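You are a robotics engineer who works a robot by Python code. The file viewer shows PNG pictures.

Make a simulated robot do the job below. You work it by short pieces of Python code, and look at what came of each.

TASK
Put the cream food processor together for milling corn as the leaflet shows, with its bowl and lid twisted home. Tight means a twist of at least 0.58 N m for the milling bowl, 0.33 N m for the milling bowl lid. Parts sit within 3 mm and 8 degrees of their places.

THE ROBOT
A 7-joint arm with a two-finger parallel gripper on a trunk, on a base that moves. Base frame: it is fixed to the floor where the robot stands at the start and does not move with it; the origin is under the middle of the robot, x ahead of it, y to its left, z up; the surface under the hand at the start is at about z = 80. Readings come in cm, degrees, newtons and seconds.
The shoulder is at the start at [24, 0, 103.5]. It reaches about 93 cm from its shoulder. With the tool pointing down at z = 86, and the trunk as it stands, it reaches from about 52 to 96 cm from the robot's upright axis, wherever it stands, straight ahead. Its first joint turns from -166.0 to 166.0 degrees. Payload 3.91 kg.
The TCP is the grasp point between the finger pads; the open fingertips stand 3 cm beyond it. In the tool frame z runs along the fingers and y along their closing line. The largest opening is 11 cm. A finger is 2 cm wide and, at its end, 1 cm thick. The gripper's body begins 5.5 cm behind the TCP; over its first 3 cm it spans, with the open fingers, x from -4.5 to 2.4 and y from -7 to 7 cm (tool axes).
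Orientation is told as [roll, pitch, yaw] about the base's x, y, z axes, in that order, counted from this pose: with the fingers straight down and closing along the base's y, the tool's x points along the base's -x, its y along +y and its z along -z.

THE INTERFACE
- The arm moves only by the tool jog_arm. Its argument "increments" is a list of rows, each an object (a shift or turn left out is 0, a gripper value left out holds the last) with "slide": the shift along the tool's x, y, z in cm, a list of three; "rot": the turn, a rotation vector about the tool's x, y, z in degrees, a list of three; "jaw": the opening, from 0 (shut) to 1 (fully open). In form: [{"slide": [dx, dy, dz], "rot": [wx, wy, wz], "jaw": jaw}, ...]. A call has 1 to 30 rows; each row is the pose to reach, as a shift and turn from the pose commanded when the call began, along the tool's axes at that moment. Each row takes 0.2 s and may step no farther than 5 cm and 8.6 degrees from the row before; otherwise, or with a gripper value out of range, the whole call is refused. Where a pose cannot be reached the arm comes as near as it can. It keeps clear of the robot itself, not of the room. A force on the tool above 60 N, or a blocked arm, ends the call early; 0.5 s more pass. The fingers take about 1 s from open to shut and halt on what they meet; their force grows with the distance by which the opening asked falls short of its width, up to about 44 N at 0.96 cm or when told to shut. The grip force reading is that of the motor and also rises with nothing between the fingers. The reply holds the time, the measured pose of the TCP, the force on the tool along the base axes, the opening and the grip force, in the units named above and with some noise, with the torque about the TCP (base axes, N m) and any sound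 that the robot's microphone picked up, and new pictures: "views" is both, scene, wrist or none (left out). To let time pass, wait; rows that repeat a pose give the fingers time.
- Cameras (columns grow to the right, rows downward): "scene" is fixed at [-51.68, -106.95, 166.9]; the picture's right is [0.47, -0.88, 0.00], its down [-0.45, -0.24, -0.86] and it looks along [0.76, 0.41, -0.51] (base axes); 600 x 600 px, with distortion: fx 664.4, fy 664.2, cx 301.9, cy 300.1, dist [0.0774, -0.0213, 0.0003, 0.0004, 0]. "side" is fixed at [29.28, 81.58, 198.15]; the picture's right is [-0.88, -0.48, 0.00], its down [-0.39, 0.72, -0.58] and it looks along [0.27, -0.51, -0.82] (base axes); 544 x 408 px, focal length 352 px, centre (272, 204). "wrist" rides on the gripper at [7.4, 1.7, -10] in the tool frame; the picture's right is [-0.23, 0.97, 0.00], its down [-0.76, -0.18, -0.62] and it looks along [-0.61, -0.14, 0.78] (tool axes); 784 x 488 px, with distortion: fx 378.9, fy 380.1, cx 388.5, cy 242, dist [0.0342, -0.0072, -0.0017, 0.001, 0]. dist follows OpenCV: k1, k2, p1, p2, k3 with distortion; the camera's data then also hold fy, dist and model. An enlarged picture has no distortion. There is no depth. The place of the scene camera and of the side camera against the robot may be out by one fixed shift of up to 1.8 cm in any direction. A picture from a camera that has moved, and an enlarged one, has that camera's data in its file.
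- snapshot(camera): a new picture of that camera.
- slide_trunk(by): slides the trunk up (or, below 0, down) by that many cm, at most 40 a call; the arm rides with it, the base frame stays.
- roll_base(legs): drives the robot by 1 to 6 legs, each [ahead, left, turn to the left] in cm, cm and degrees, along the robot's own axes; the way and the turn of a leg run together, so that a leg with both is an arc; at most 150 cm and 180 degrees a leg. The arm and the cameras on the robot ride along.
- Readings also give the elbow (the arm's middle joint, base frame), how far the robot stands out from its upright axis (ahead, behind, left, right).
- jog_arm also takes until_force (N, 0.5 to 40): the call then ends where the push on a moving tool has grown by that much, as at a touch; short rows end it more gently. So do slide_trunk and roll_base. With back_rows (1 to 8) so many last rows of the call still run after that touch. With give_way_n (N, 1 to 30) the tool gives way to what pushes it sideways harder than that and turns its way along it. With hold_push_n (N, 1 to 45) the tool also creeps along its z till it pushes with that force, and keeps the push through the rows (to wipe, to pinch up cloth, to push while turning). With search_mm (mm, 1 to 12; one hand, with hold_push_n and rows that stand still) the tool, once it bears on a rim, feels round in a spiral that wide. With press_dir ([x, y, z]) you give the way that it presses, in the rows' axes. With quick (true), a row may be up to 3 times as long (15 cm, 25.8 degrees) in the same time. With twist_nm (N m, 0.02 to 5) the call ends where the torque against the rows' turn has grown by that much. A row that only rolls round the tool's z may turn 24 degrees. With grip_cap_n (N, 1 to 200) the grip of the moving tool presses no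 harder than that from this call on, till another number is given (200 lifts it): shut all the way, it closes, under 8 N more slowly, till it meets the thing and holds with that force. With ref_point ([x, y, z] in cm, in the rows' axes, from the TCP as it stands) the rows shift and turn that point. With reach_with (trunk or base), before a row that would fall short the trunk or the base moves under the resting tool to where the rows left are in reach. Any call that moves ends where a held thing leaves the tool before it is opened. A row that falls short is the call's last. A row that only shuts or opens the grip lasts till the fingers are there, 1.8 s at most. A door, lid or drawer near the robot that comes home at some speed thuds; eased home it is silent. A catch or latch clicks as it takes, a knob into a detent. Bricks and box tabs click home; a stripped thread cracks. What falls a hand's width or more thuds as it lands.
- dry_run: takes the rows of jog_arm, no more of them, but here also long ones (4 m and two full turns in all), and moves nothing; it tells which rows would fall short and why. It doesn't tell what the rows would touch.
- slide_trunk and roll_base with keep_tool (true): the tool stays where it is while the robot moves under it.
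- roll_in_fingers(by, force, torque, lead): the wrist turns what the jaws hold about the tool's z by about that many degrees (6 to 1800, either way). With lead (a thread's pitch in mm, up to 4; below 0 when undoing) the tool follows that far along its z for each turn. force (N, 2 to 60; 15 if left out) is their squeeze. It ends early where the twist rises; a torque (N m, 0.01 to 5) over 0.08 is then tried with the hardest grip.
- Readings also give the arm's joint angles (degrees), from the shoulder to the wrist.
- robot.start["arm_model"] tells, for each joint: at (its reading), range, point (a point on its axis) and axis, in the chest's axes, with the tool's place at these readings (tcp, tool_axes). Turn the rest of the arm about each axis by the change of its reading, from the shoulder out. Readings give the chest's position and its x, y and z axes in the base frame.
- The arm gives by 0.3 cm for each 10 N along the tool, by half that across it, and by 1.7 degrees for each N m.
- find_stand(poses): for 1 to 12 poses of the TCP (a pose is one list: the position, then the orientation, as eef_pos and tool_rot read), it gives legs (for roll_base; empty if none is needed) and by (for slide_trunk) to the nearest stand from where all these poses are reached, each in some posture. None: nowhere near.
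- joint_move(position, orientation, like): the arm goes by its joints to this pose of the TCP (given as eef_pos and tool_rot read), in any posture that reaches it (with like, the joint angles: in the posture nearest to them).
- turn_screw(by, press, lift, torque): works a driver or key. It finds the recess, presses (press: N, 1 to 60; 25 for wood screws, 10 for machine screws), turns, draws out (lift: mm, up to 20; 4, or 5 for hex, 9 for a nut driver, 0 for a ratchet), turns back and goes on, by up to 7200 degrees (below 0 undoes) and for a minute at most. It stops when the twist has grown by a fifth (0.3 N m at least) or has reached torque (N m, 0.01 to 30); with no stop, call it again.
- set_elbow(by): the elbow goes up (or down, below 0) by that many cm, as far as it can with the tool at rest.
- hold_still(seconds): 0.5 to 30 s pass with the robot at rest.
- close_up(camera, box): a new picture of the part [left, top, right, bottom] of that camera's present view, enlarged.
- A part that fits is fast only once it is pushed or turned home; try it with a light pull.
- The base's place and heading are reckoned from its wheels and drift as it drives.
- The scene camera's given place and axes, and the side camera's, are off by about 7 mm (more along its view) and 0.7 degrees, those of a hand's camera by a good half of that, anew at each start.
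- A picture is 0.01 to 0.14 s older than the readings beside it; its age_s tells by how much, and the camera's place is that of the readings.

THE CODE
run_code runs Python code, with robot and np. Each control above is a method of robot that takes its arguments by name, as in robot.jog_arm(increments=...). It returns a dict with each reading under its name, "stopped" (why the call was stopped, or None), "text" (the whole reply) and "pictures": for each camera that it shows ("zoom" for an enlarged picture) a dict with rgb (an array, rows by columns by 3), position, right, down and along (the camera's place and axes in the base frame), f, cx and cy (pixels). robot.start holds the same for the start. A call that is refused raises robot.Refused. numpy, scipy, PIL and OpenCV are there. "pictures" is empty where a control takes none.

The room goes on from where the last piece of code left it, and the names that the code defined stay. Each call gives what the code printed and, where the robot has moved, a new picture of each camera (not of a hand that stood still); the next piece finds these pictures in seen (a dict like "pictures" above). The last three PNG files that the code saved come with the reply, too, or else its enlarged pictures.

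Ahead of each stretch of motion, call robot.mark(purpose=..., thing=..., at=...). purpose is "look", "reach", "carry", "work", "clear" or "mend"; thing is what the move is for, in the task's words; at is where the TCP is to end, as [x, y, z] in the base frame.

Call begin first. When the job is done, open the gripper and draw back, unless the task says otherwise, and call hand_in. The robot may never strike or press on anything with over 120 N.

Request:
begin()

```text
The code runs in /workdir/runs/start0.
time: 0.0
eef_pos: [50.29, -23.45, 110.02]
tool_rot: [-0.1, 0.1, 0.1]
ft_force: [0.0, 0.5, -0.1]
moment: [-0.02, -0.02, 0.02]
opening: 11.0
grip_force: 0.1
joint angles: [-20.3, 107.0, 55.9, 115.3, 58.1, 111.1, 73.6]
elbow: [56.78, 8.73, 115.83]
trunk travel left (down, up): [-55.0, 13.2]
robot x, y, heading: [-0.19, -0.1, 0.4]
stands out: [64.0, 34.0, 34.0, 34.0]
chest position: [14.03, -0.04, 103.54]
chest axes: [[1.0, 0.0, 0.0], [0.0, 1.0, 0.0], [0.0, 0.0, 1.0]]
at 0 s; pictures: scene, wrist, side
```

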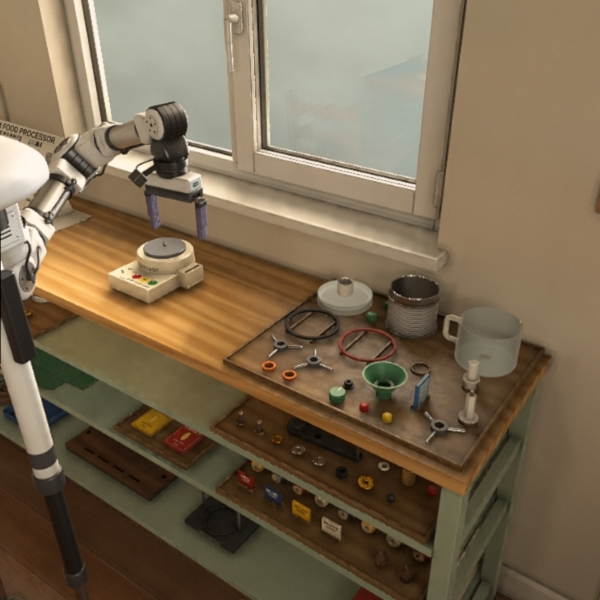

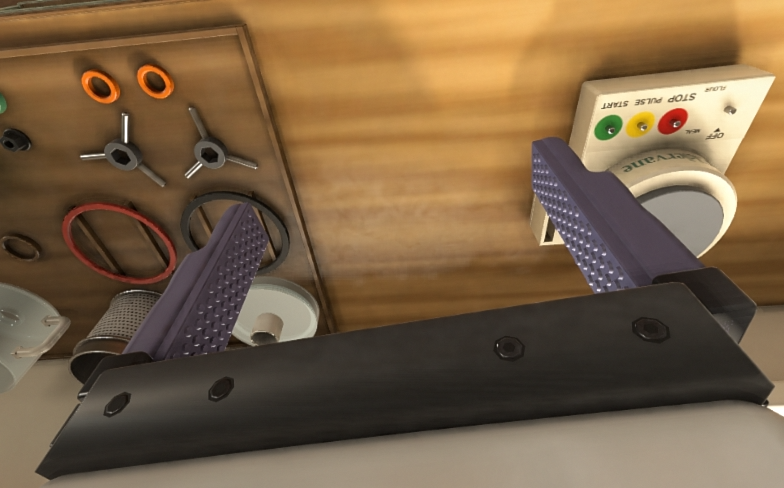

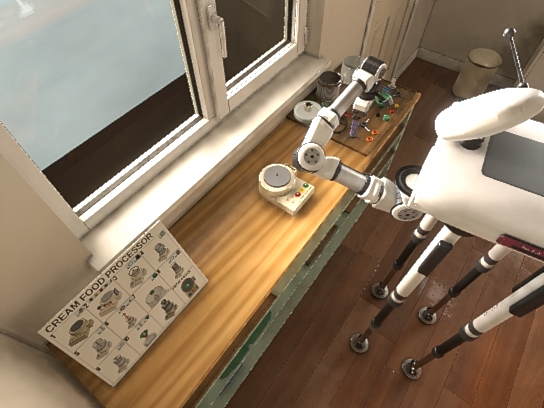

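```python
import json
print(robot.start.keys())
print(robot.start['arm_model'])
for k,v in robot.start['pictures'].items(): print(k,{a:b for a,b in v.items() if a!='rgb'})
r=robot.close_up(camera='side',box=[30,210,220,400])
print(r['text'])
print({a:b for a,b in r['pictures']['zoom'].items() if a!='rgb'}, r['pictures']['zoom']['rgb'].shape)
r2=robot.close_up(camera='scene',box=[220,250,560,480])
```

```text
dict_keys(['stopped', 'text', 'time', 'eef_pos', 'tool_rot', 'ft_force', 'moment', 'opening', 'grip_force', 'joint angles', 'elbow', 'trunk travel left (down, up)', 'robot x, y, heading', 'stands out', 'chest position', 'chest axes', 'pictures', 'arm_model'])
{'at': [-20.25, 106.97, 55.9, 115.32, 58.14, 111.08, 73.6], 'range': [[-164.0, 164.0], [-66.0, 124.0], [-147.0, 147.0], [2.0, 147.0], [-164.0, 164.0], [-115.0, 115.0], [-172.0, 172.0]], 'point': [[10.0, 0.0, 10.0], [10.0, 0.0, 0.0], [19.69, 3.58, 3.15], [42.77, 8.98, 12.4], [42.8, -1.53, 18.28], [36.36, -23.44, 27.1], [36.36, -23.45, 20.1]], 'axis': [[0.0, 0.0, -1.0], [0.3462, -0.9382, 0.0], [0.8973, 0.3311, 0.2918], [0.4208, -0.4424, -0.792], [-0.2634, -0.895, 0.36], [0.9594, -0.282, 0.0007], [0.0006, -0.0005, -1.0]], 'slides': [False, False, False, False, False, False, False], 'tcp': [36.37, -23.45, 6.6], 'tool_axes': [[-1.0, -0.0003, -0.0006], [-0.0003, 1.0, -0.0005], [0.0006, -0.0005, -1.0]]}
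scene {'position': array([ -51.68, -106.95,  166.9 ]), 'right': array([ 0.4703, -0.8825,  0.    ]), 'down': array([-0.4486, -0.239 , -0.8612]), 'along': array([ 0.76  ,  0.405 , -0.5083]), 'f': 664.4, 'cx': 301.9, 'cy': 300.1, 'fy': 664.2, 'dist': array([ 0.0774, -0.0213,  0.0003,  0.0004,  0.    ]), 'model': 'radial', 'age_s': 0.108}
wrist {'position': array([ 42.94, -21.54, 120.1 ]), 'right': array([ 0.2278,  0.9737, -0.    ]), 'down': array([ 0.7612, -0.178 ,  0.6235]), 'along': array([ 0.6072, -0.142 , -0.7817]), 'f': 378.9, 'cx': 388.5, 'cy': 242.0, 'fy': 380.1, 'dist': array([ 0.0342, -0.0072, -0.0017,  0.001 ,  0.    ]), 'model': 'radial', 'age_s': 0.036}
side {'position': array([ 29.28,  81.58, 198.15]), 'right': array([-0.8786, -0.4776,  0.    ]), 'down': array([-0.3905,  0.7184, -0.5757]), 'along': array([ 0.2749, -0.5058, -0.8177]), 'f': 351.5, 'cx': 272.0, 'cy': 204.0, 'age_s': 0.085}
2.15 times; it has an f, cx and cy of its own
{'position': array([ 29.28,  81.58, 198.15]), 'right': array([-0.8786, -0.4776,  0.    ]), 'down': array([-0.3905,  0.7184, -0.5757]), 'along': array([ 0.2749, -0.5058, -0.8177]), 'f': 754.7, 'cx': 584.1, 'cy': -12.9, 'age_s': 0.085} (408, 544, 3)
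at 0 s; pictures: 002_zoom.png, 003_zoom.png
```

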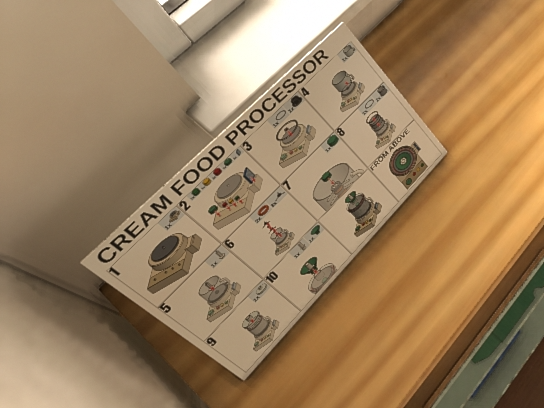

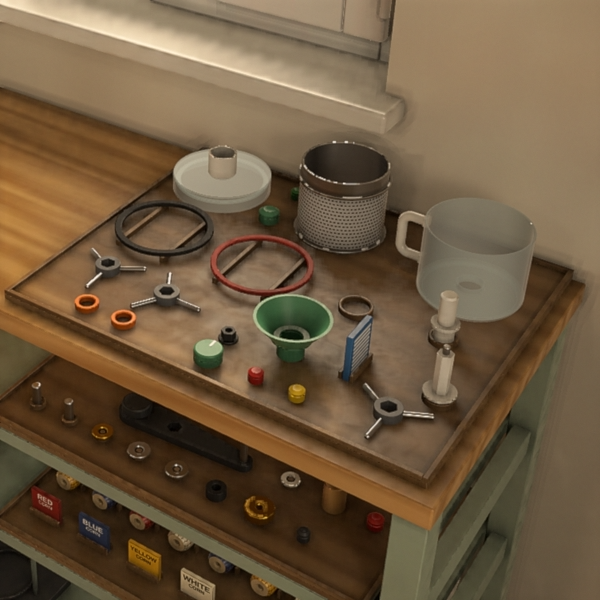

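```python
import cv2
from PIL import Image
def save(name,img): Image.fromarray(np.clip(img,0,255).astype(np.uint8)).save(name)
def ray(p,u,v):
    u=np.asarray(u,float);v=np.asarray(v,float)
    fy=p.get('fy',p['f'])
    if 'dist' in p and p['dist'] is not None:
        K=np.array([[p['f'],0,p['cx']],[0,fy,p['cy']],[0,0,1]])
        xy=cv2.undistortPoints(np.array([[[u,v]]],float),K,np.array(p['dist'])).ravel()
    else: xy=[(u-p['cx'])/p['f'],(v-p['cy'])/fy]
    d=np.array(p['along'])+xy[0]*np.array(p['right'])+xy[1]*np.array(p['down'])
    return d/np.linalg.norm(d)
def atz(p,u,v,z):
    d=ray(p,u,v);o=np.array(p['position']);return o+d*(z-o[2])/d[2]
def proj(p,X):
    X=np.asarray(X,float);d=X-np.array(p['position'])
    zz=d@np.array(p['along']);x=d@np.array(p['right'])/zz;y=d@np.array(p['down'])/zz
    if 'dist' in p and p['dist'] is not None:
        k1,k2,p1,p2,k3=p['dist'];r2=x*x+y*y;s=1+k1*r2+k2*r2*r2+k3*r2**3
        x,y=x*s+2*p1*x*y+p2*(r2+2*x*x),y*s+p1*(r2+2*y*y)+2*p2*x*y
    return np.stack([p['cx']+p['f']*x,p['cy']+p.get('fy',p['f'])*y],-1)
def tri(obs):
    A=np.zeros((3,3));b=np.zeros(3)
    for p,u,v in obs:
        d=ray(p,u,v);M=np.eye(3)-np.outer(d,d);A+=M;b+=M@np.array(p['position'])
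    X=np.linalg.solve(A,b)
    return X,[np.round(proj(p,X)-[u,v],1) for p,u,v in obs]
def zoom(cam,box):
    return robot.close_up(camera=cam,box=[int(b) for b in box])['pictures']['zoom']
S0=robot.start['pictures']
# mosaic of the leaflet at 6x
Z=6
x0,y0,x1,y1=30,210,230,400
mos=np.zeros(((y1-y0)*Z,(x1-x0)*Z,3));wt=np.zeros(mos.shape[:2])
def mosaic(cam,base,box,Z=6,tile=(90,68),rep=1):
    x0,y0,x1,y1=box
    W=(x1-x0)*Z;H=(y1-y0)*Z
    mos=np.zeros((H,W,3));wt=np.zeros((H,W))
    f=base['f']*Z;cx=(base['cx']-x0)*Z;cy=(base['cy']-y0)*Z
    nx=int(np.ceil((x1-x0-tile[0])/(tile[0]*0.8)))+1;ny=int(np.ceil((y1-y0-tile[1])/(tile[1]*0.8)))+1
    for a in np.linspace(x0,x1-tile[0],nx):
        for b in np.linspace(y0,y1-tile[1],ny):
          for _ in range(rep):
            z=zoom(cam,[a,b,a+tile[0],b+tile[1]])
            s=f/z['f']
            M=np.array([[s,0,cx-s*z['cx']],[0,s,cy-s*z['cy']]])
            im=cv2.warpAffine(z['rgb'].astype(np.float32),M,(W,H),flags=cv2.INTER_CUBIC)
            m=np.zeros(z['rgb'].shape[:2],np.float32);m[3:-3,3:-3]=1
            m=cv2.warpAffine(m,M,(W,H))>0.99
            mos+=im*m[...,None];wt+=m
    out=dict(position=z['position'],right=z['right'],down=z['down'],along=z['along'],f=f,cx=cx,cy=cy,rgb=mos/np.maximum(wt,1)[...,None])
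    return out
leaf=mosaic('side',S0['side'],[30,210,220,400])
save('leaf.png',leaf['rgb'])
```

```text
at 0 s; pictures: leaf.png
```

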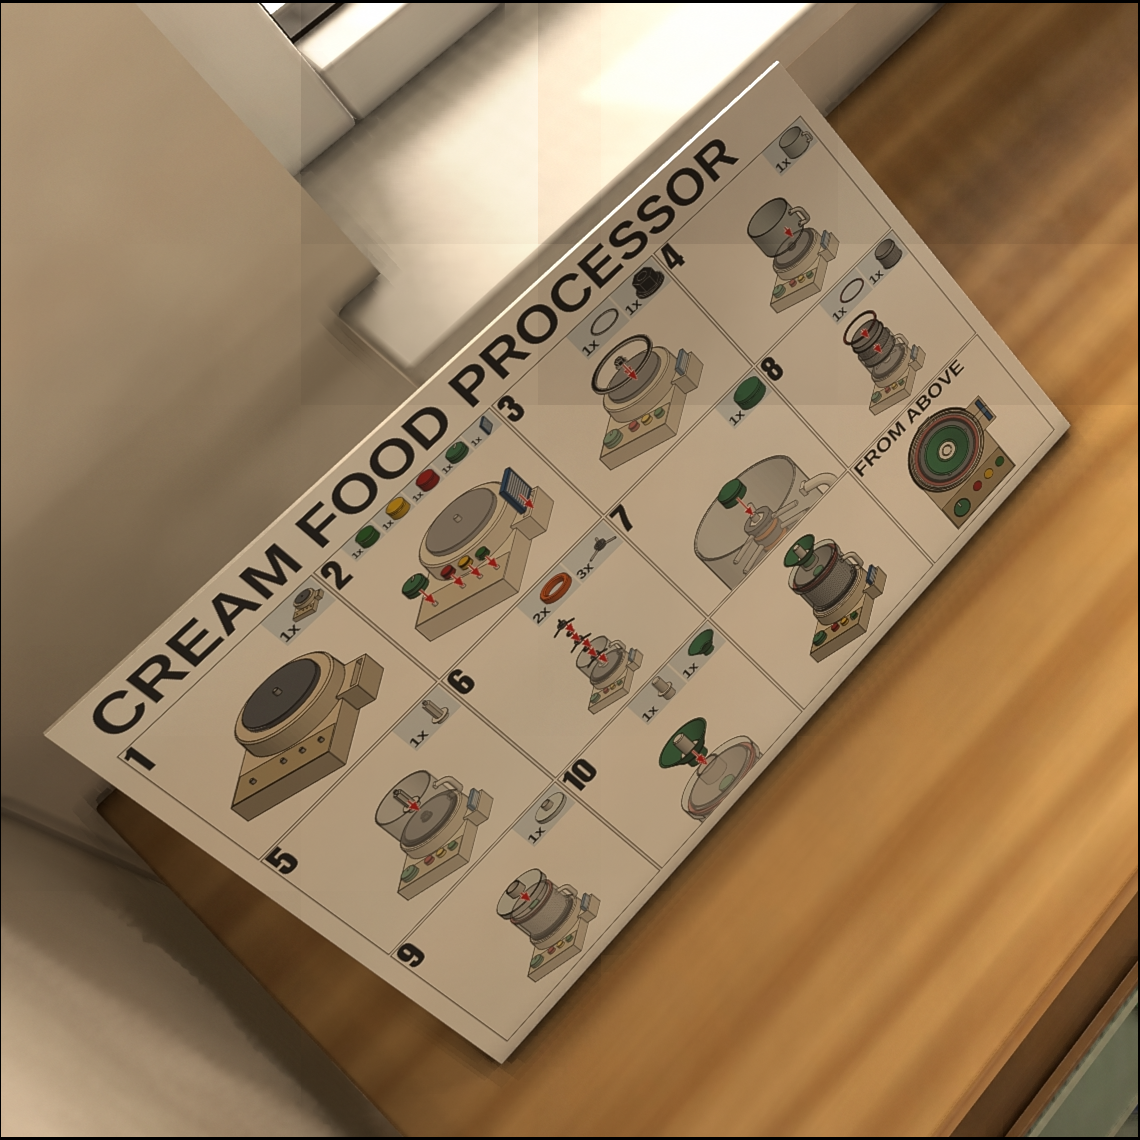

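```python
leaf=mosaic('side',S0['side'],[30,210,220,400],rep=3)
src=np.float32([[44,734],[778,62],[1070,427],[502,1064]])
W,H=2400,1560
Hm=cv2.getPerspectiveTransform(src,np.float32([[0,0],[W,0],[W,H],[0,H]]))
L=cv2.warpPerspective(leaf['rgb'].astype(np.float32),Hm,(W,H),flags=cv2.INTER_CUBIC)
L=np.clip(L*np.array([1.25,1.38,1.6]),0,255)
save('L0.png',cv2.resize(L,(1500,975),interpolation=cv2.INTER_AREA))
save('L1.png',L[200:1120,0:1250])
save('L2.png',L[200:1120,1150:2400])
```

```text
at 0 s; pictures: L0.png, L1.png, L2.png
```

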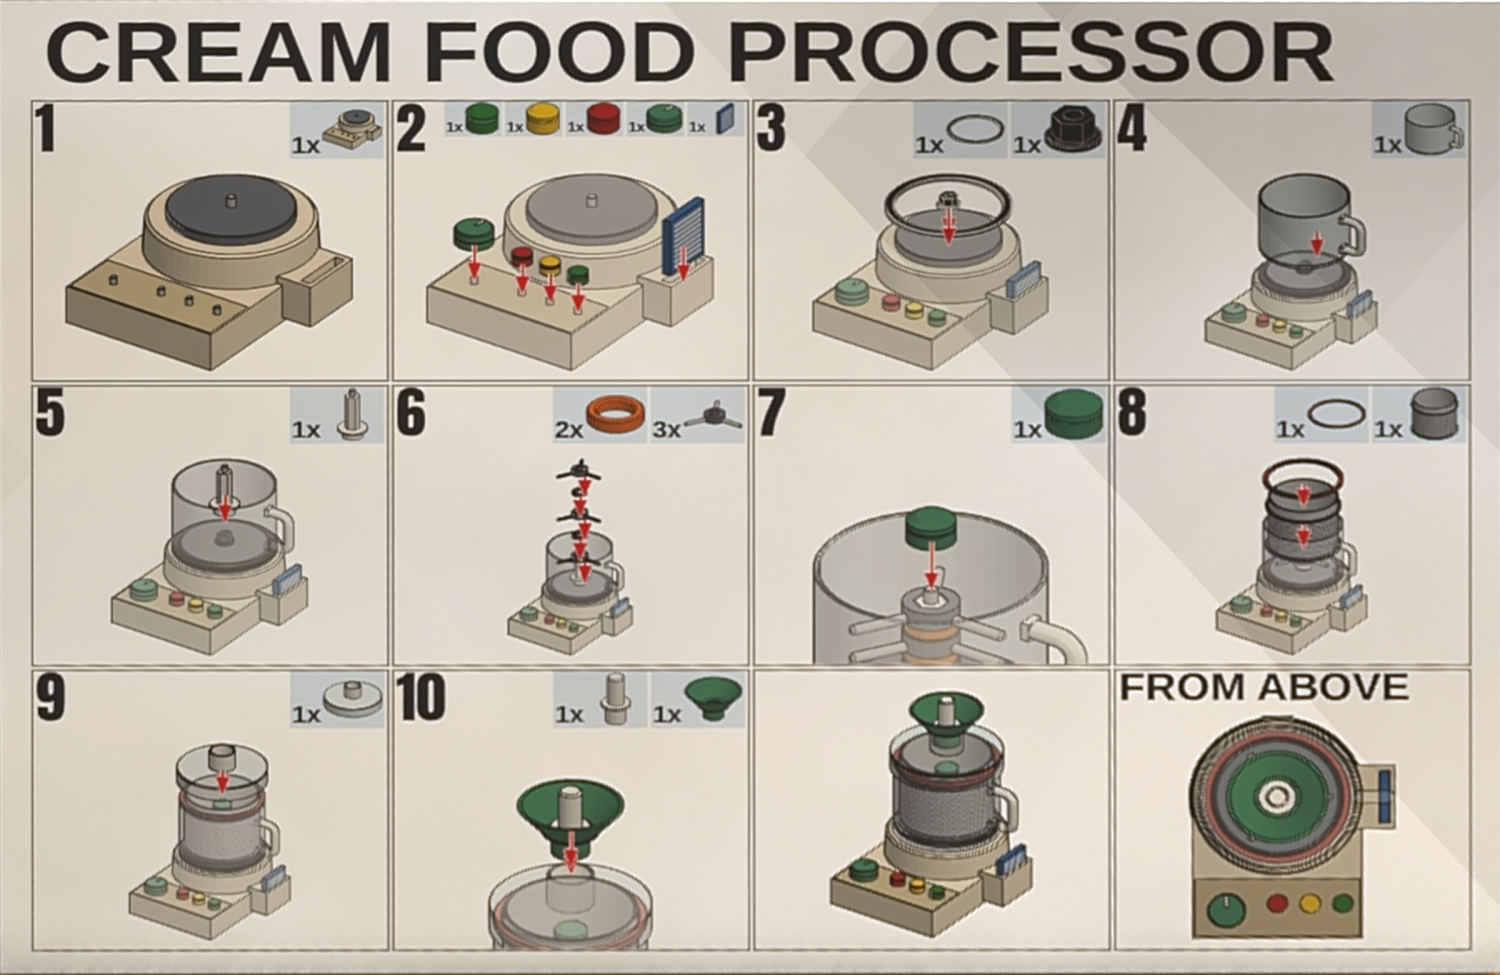

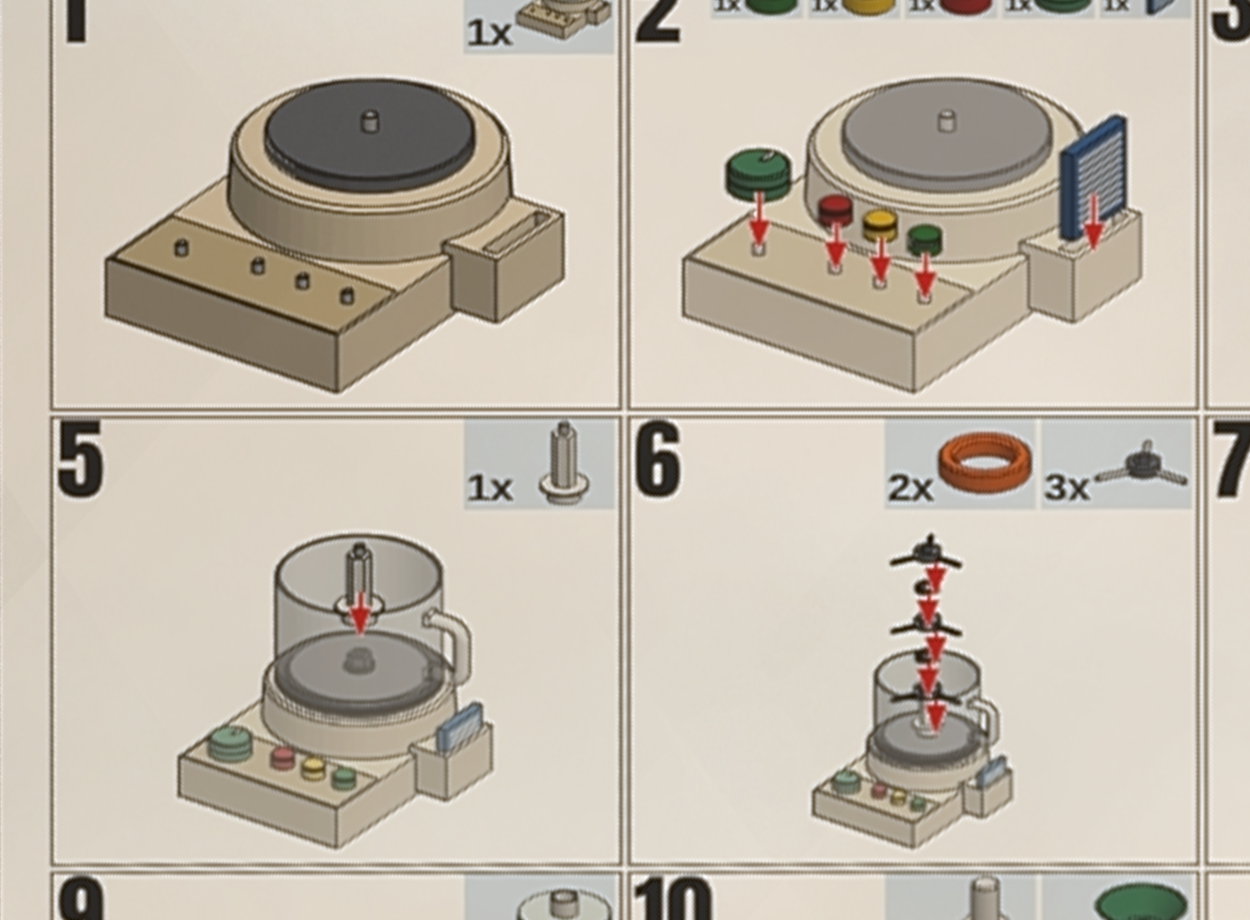

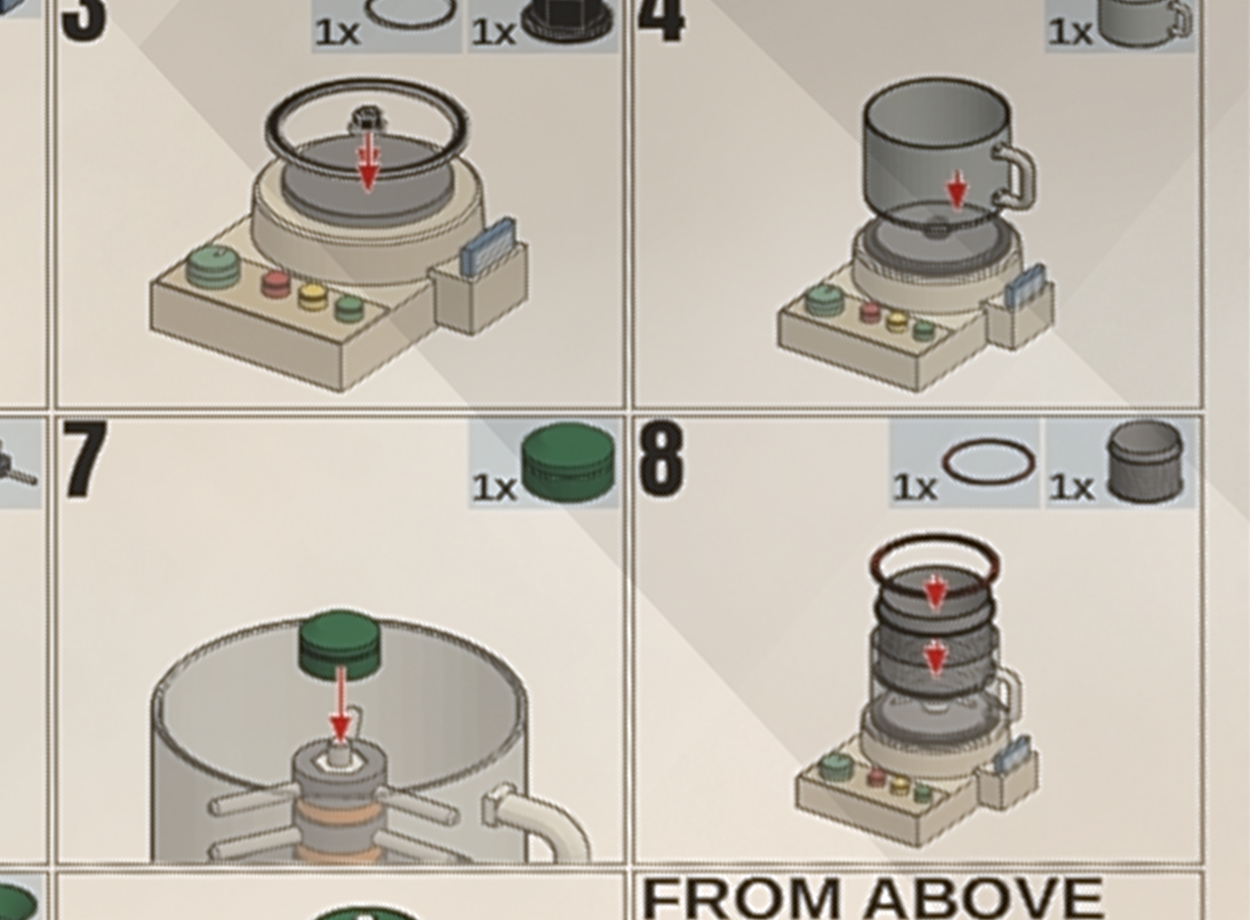

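```python
save('L3.png',cv2.resize(L[1060:1540,30:1220],None,fx=1.3,fy=1.3,interpolation=cv2.INTER_CUBIC))
save('L4.png',cv2.resize(L[1060:1540,1190:2400],None,fx=1.3,fy=1.3,interpolation=cv2.INTER_CUBIC))
tray=mosaic('scene',S0['scene'],[240,260,540,460],tile=(100,100),rep=2)
save('tray.png',tray['rgb']*1.3)
```

```text
at 0 s; pictures: L3.png, L4.png, tray.png
```

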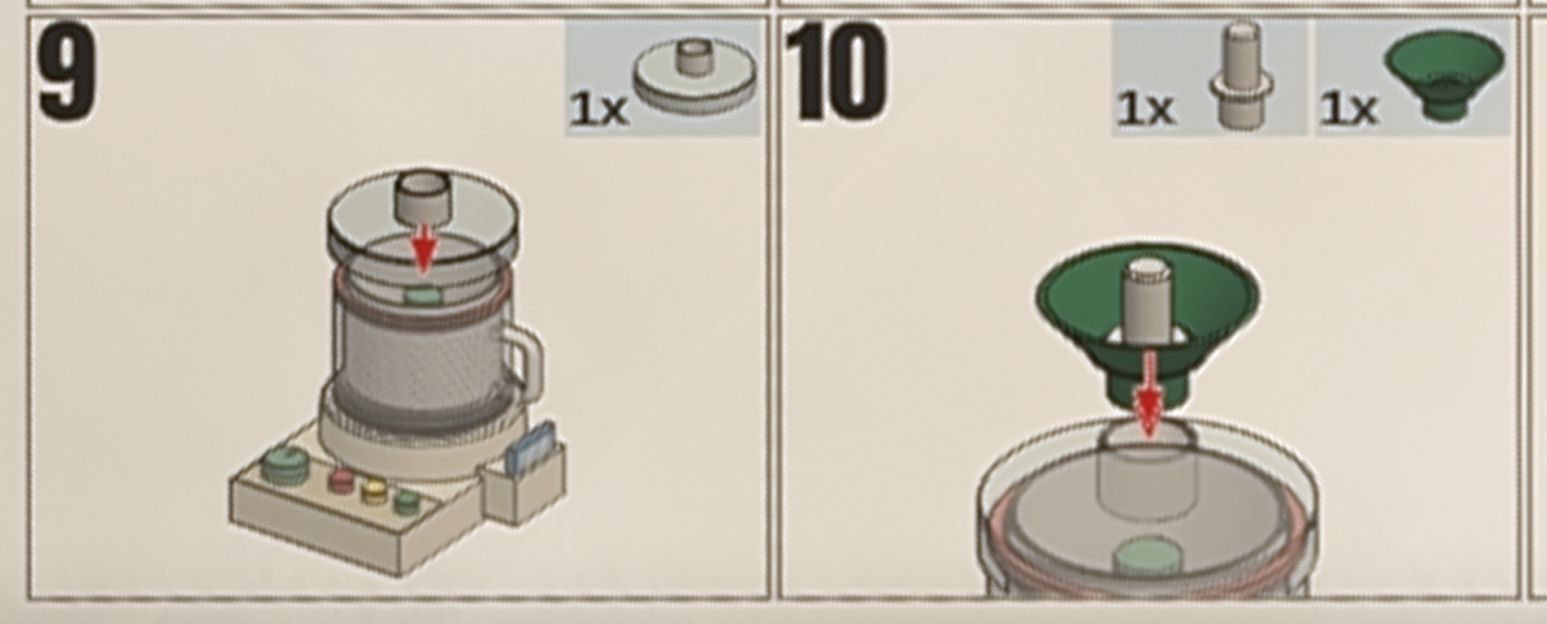

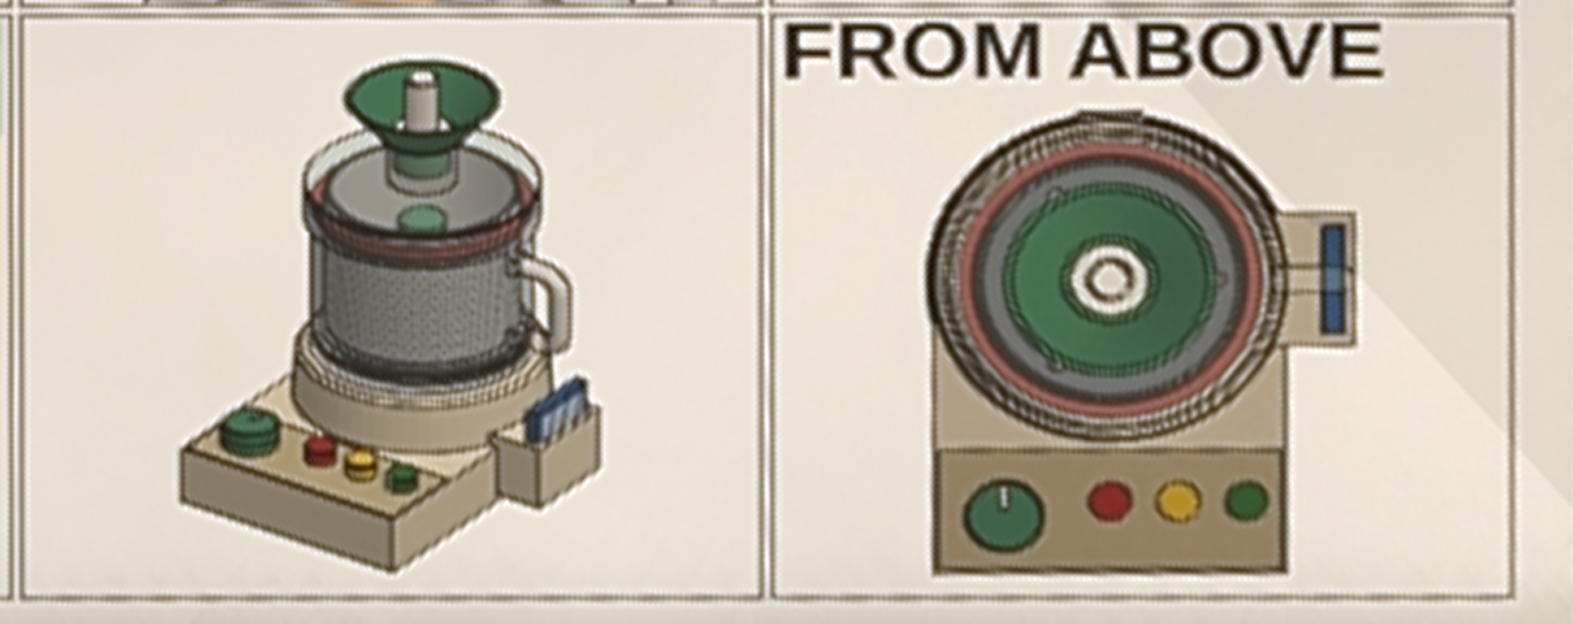

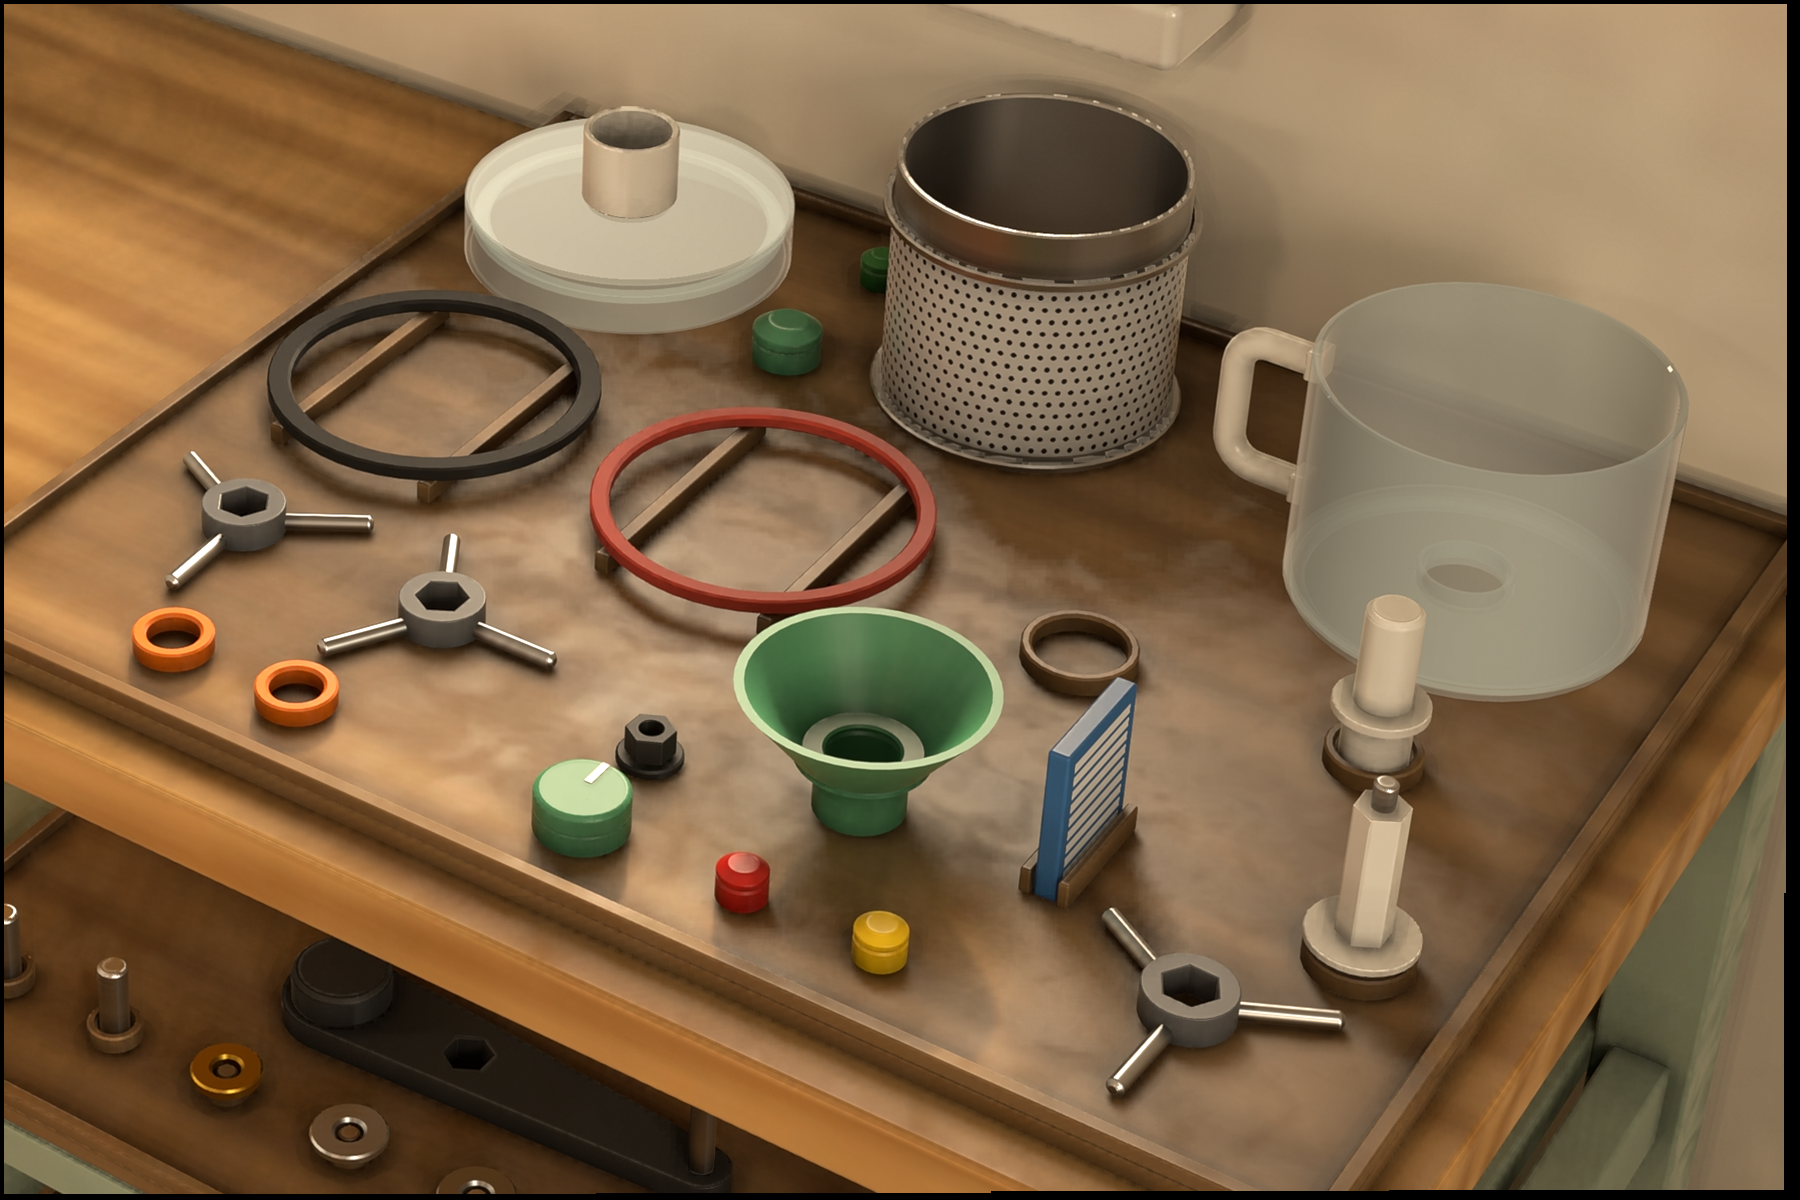

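```python
bs=mosaic('scene',S0['scene'],[100,220,220,320],tile=(100,100),rep=2)
save('bs.png',cv2.resize(bs['rgb'],None,fx=2,fy=2,interpolation=cv2.INTER_CUBIC))
bd=mosaic('side',S0['side'],[245,150,335,225],rep=2)
save('bd.png',cv2.resize(bd['rgb'],None,fx=2,fy=2,interpolation=cv2.INTER_CUBIC))
bw=mosaic('wrist',S0['wrist'],[520,50,784,280],Z=5,tile=(156,97))
save('bw.png',bw['rgb'])
```

```text
at 0 s; pictures: bs.png, bd.png, bw.png
```

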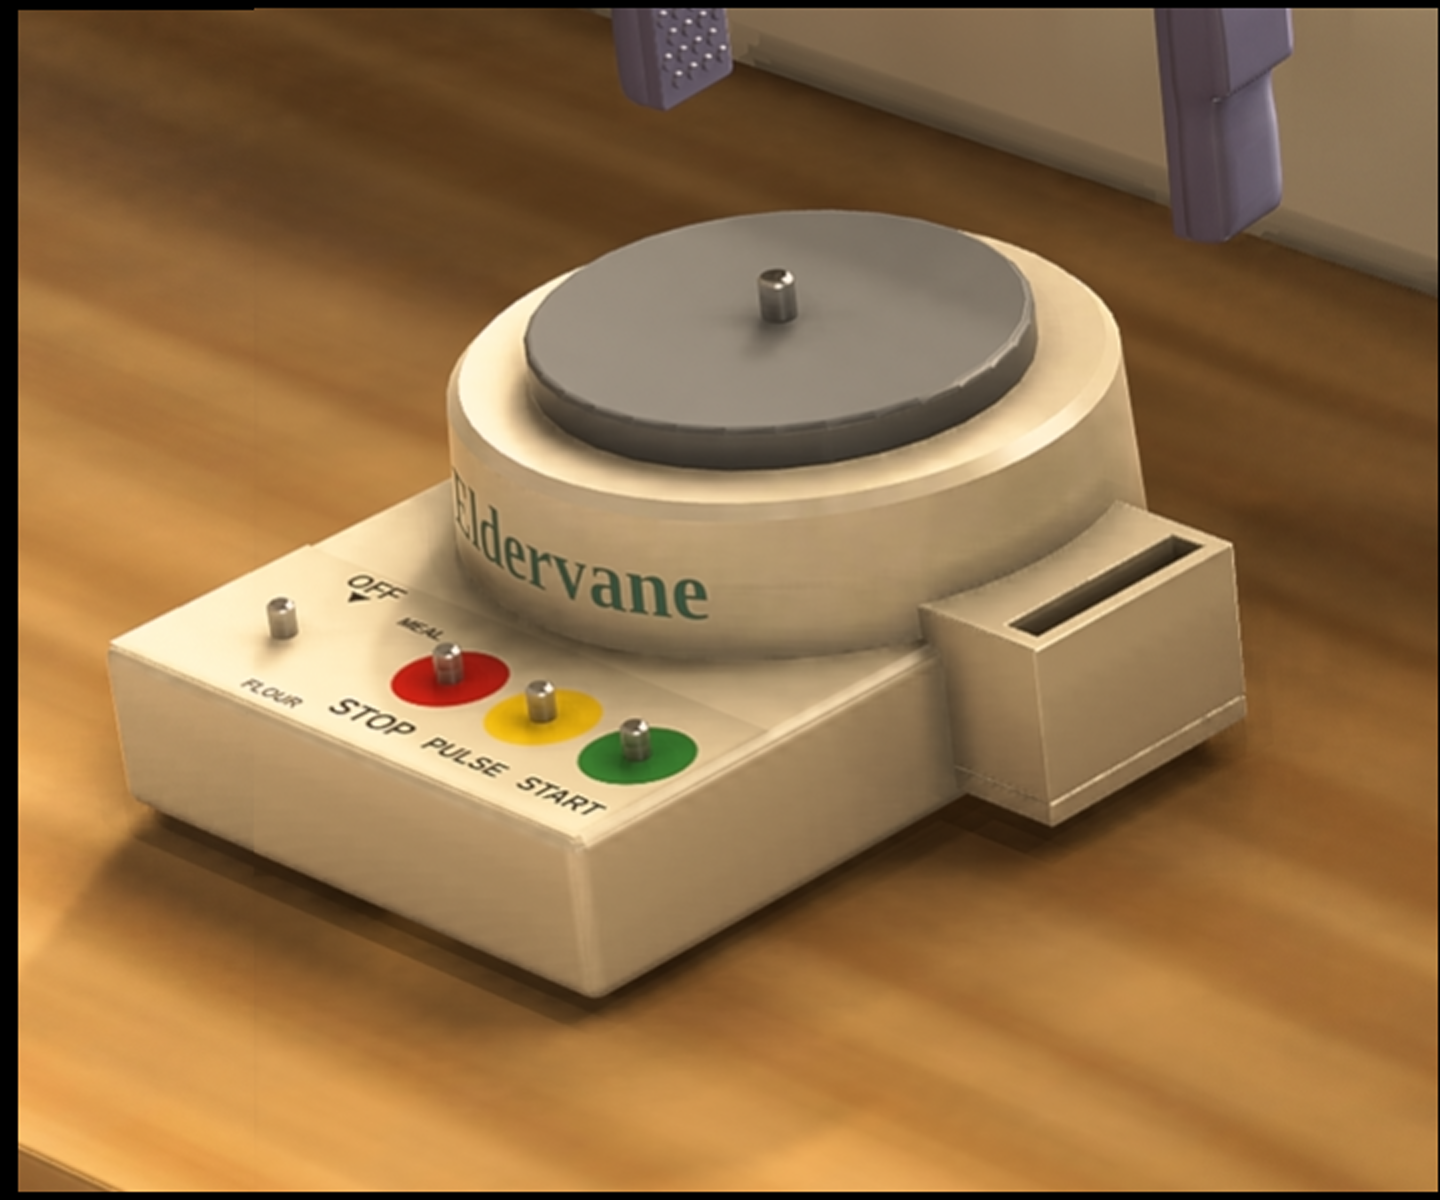

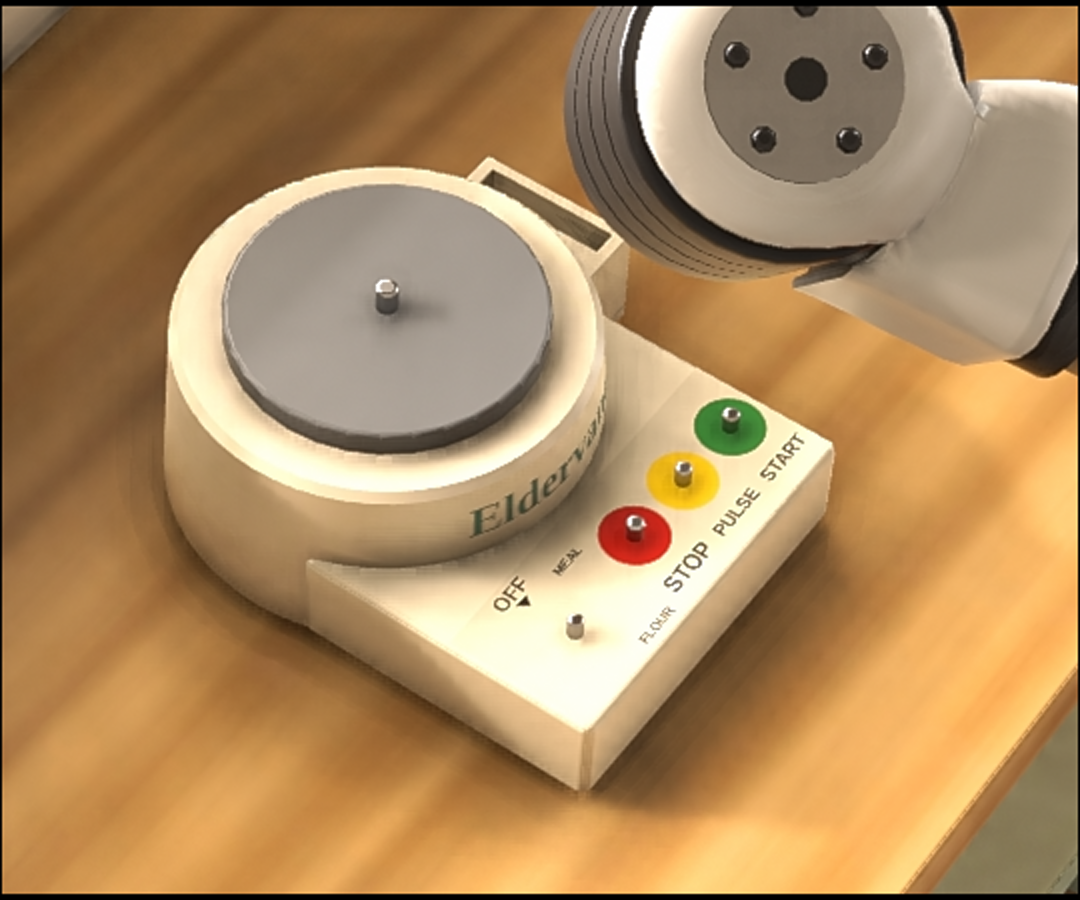

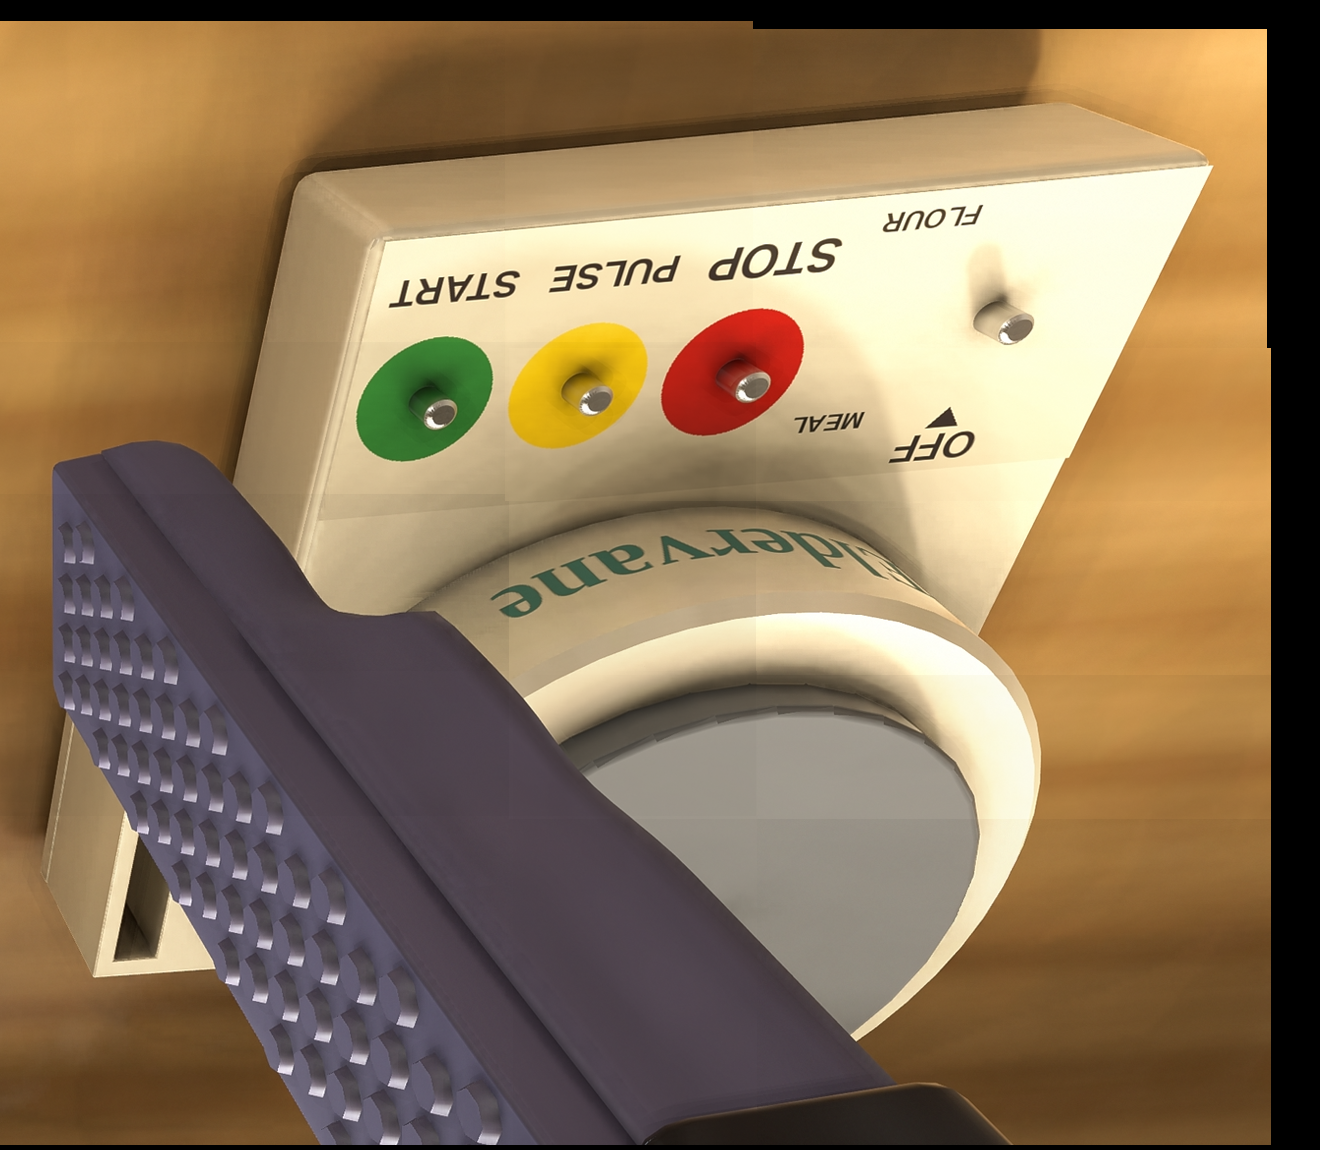

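```python
td=mosaic('side',S0['side'],[280,45,430,160],rep=2)
save('td.png',cv2.resize(td['rgb']*1.3,None,fx=2,fy=2,interpolation=cv2.INTER_CUBIC))
tw=mosaic('wrist',S0['wrist'],[0,10,350,400],Z=4,tile=(196,122))
save('tw.png',tw['rgb'])
```

```text
at 0 s; pictures: td.png, tw.png
```

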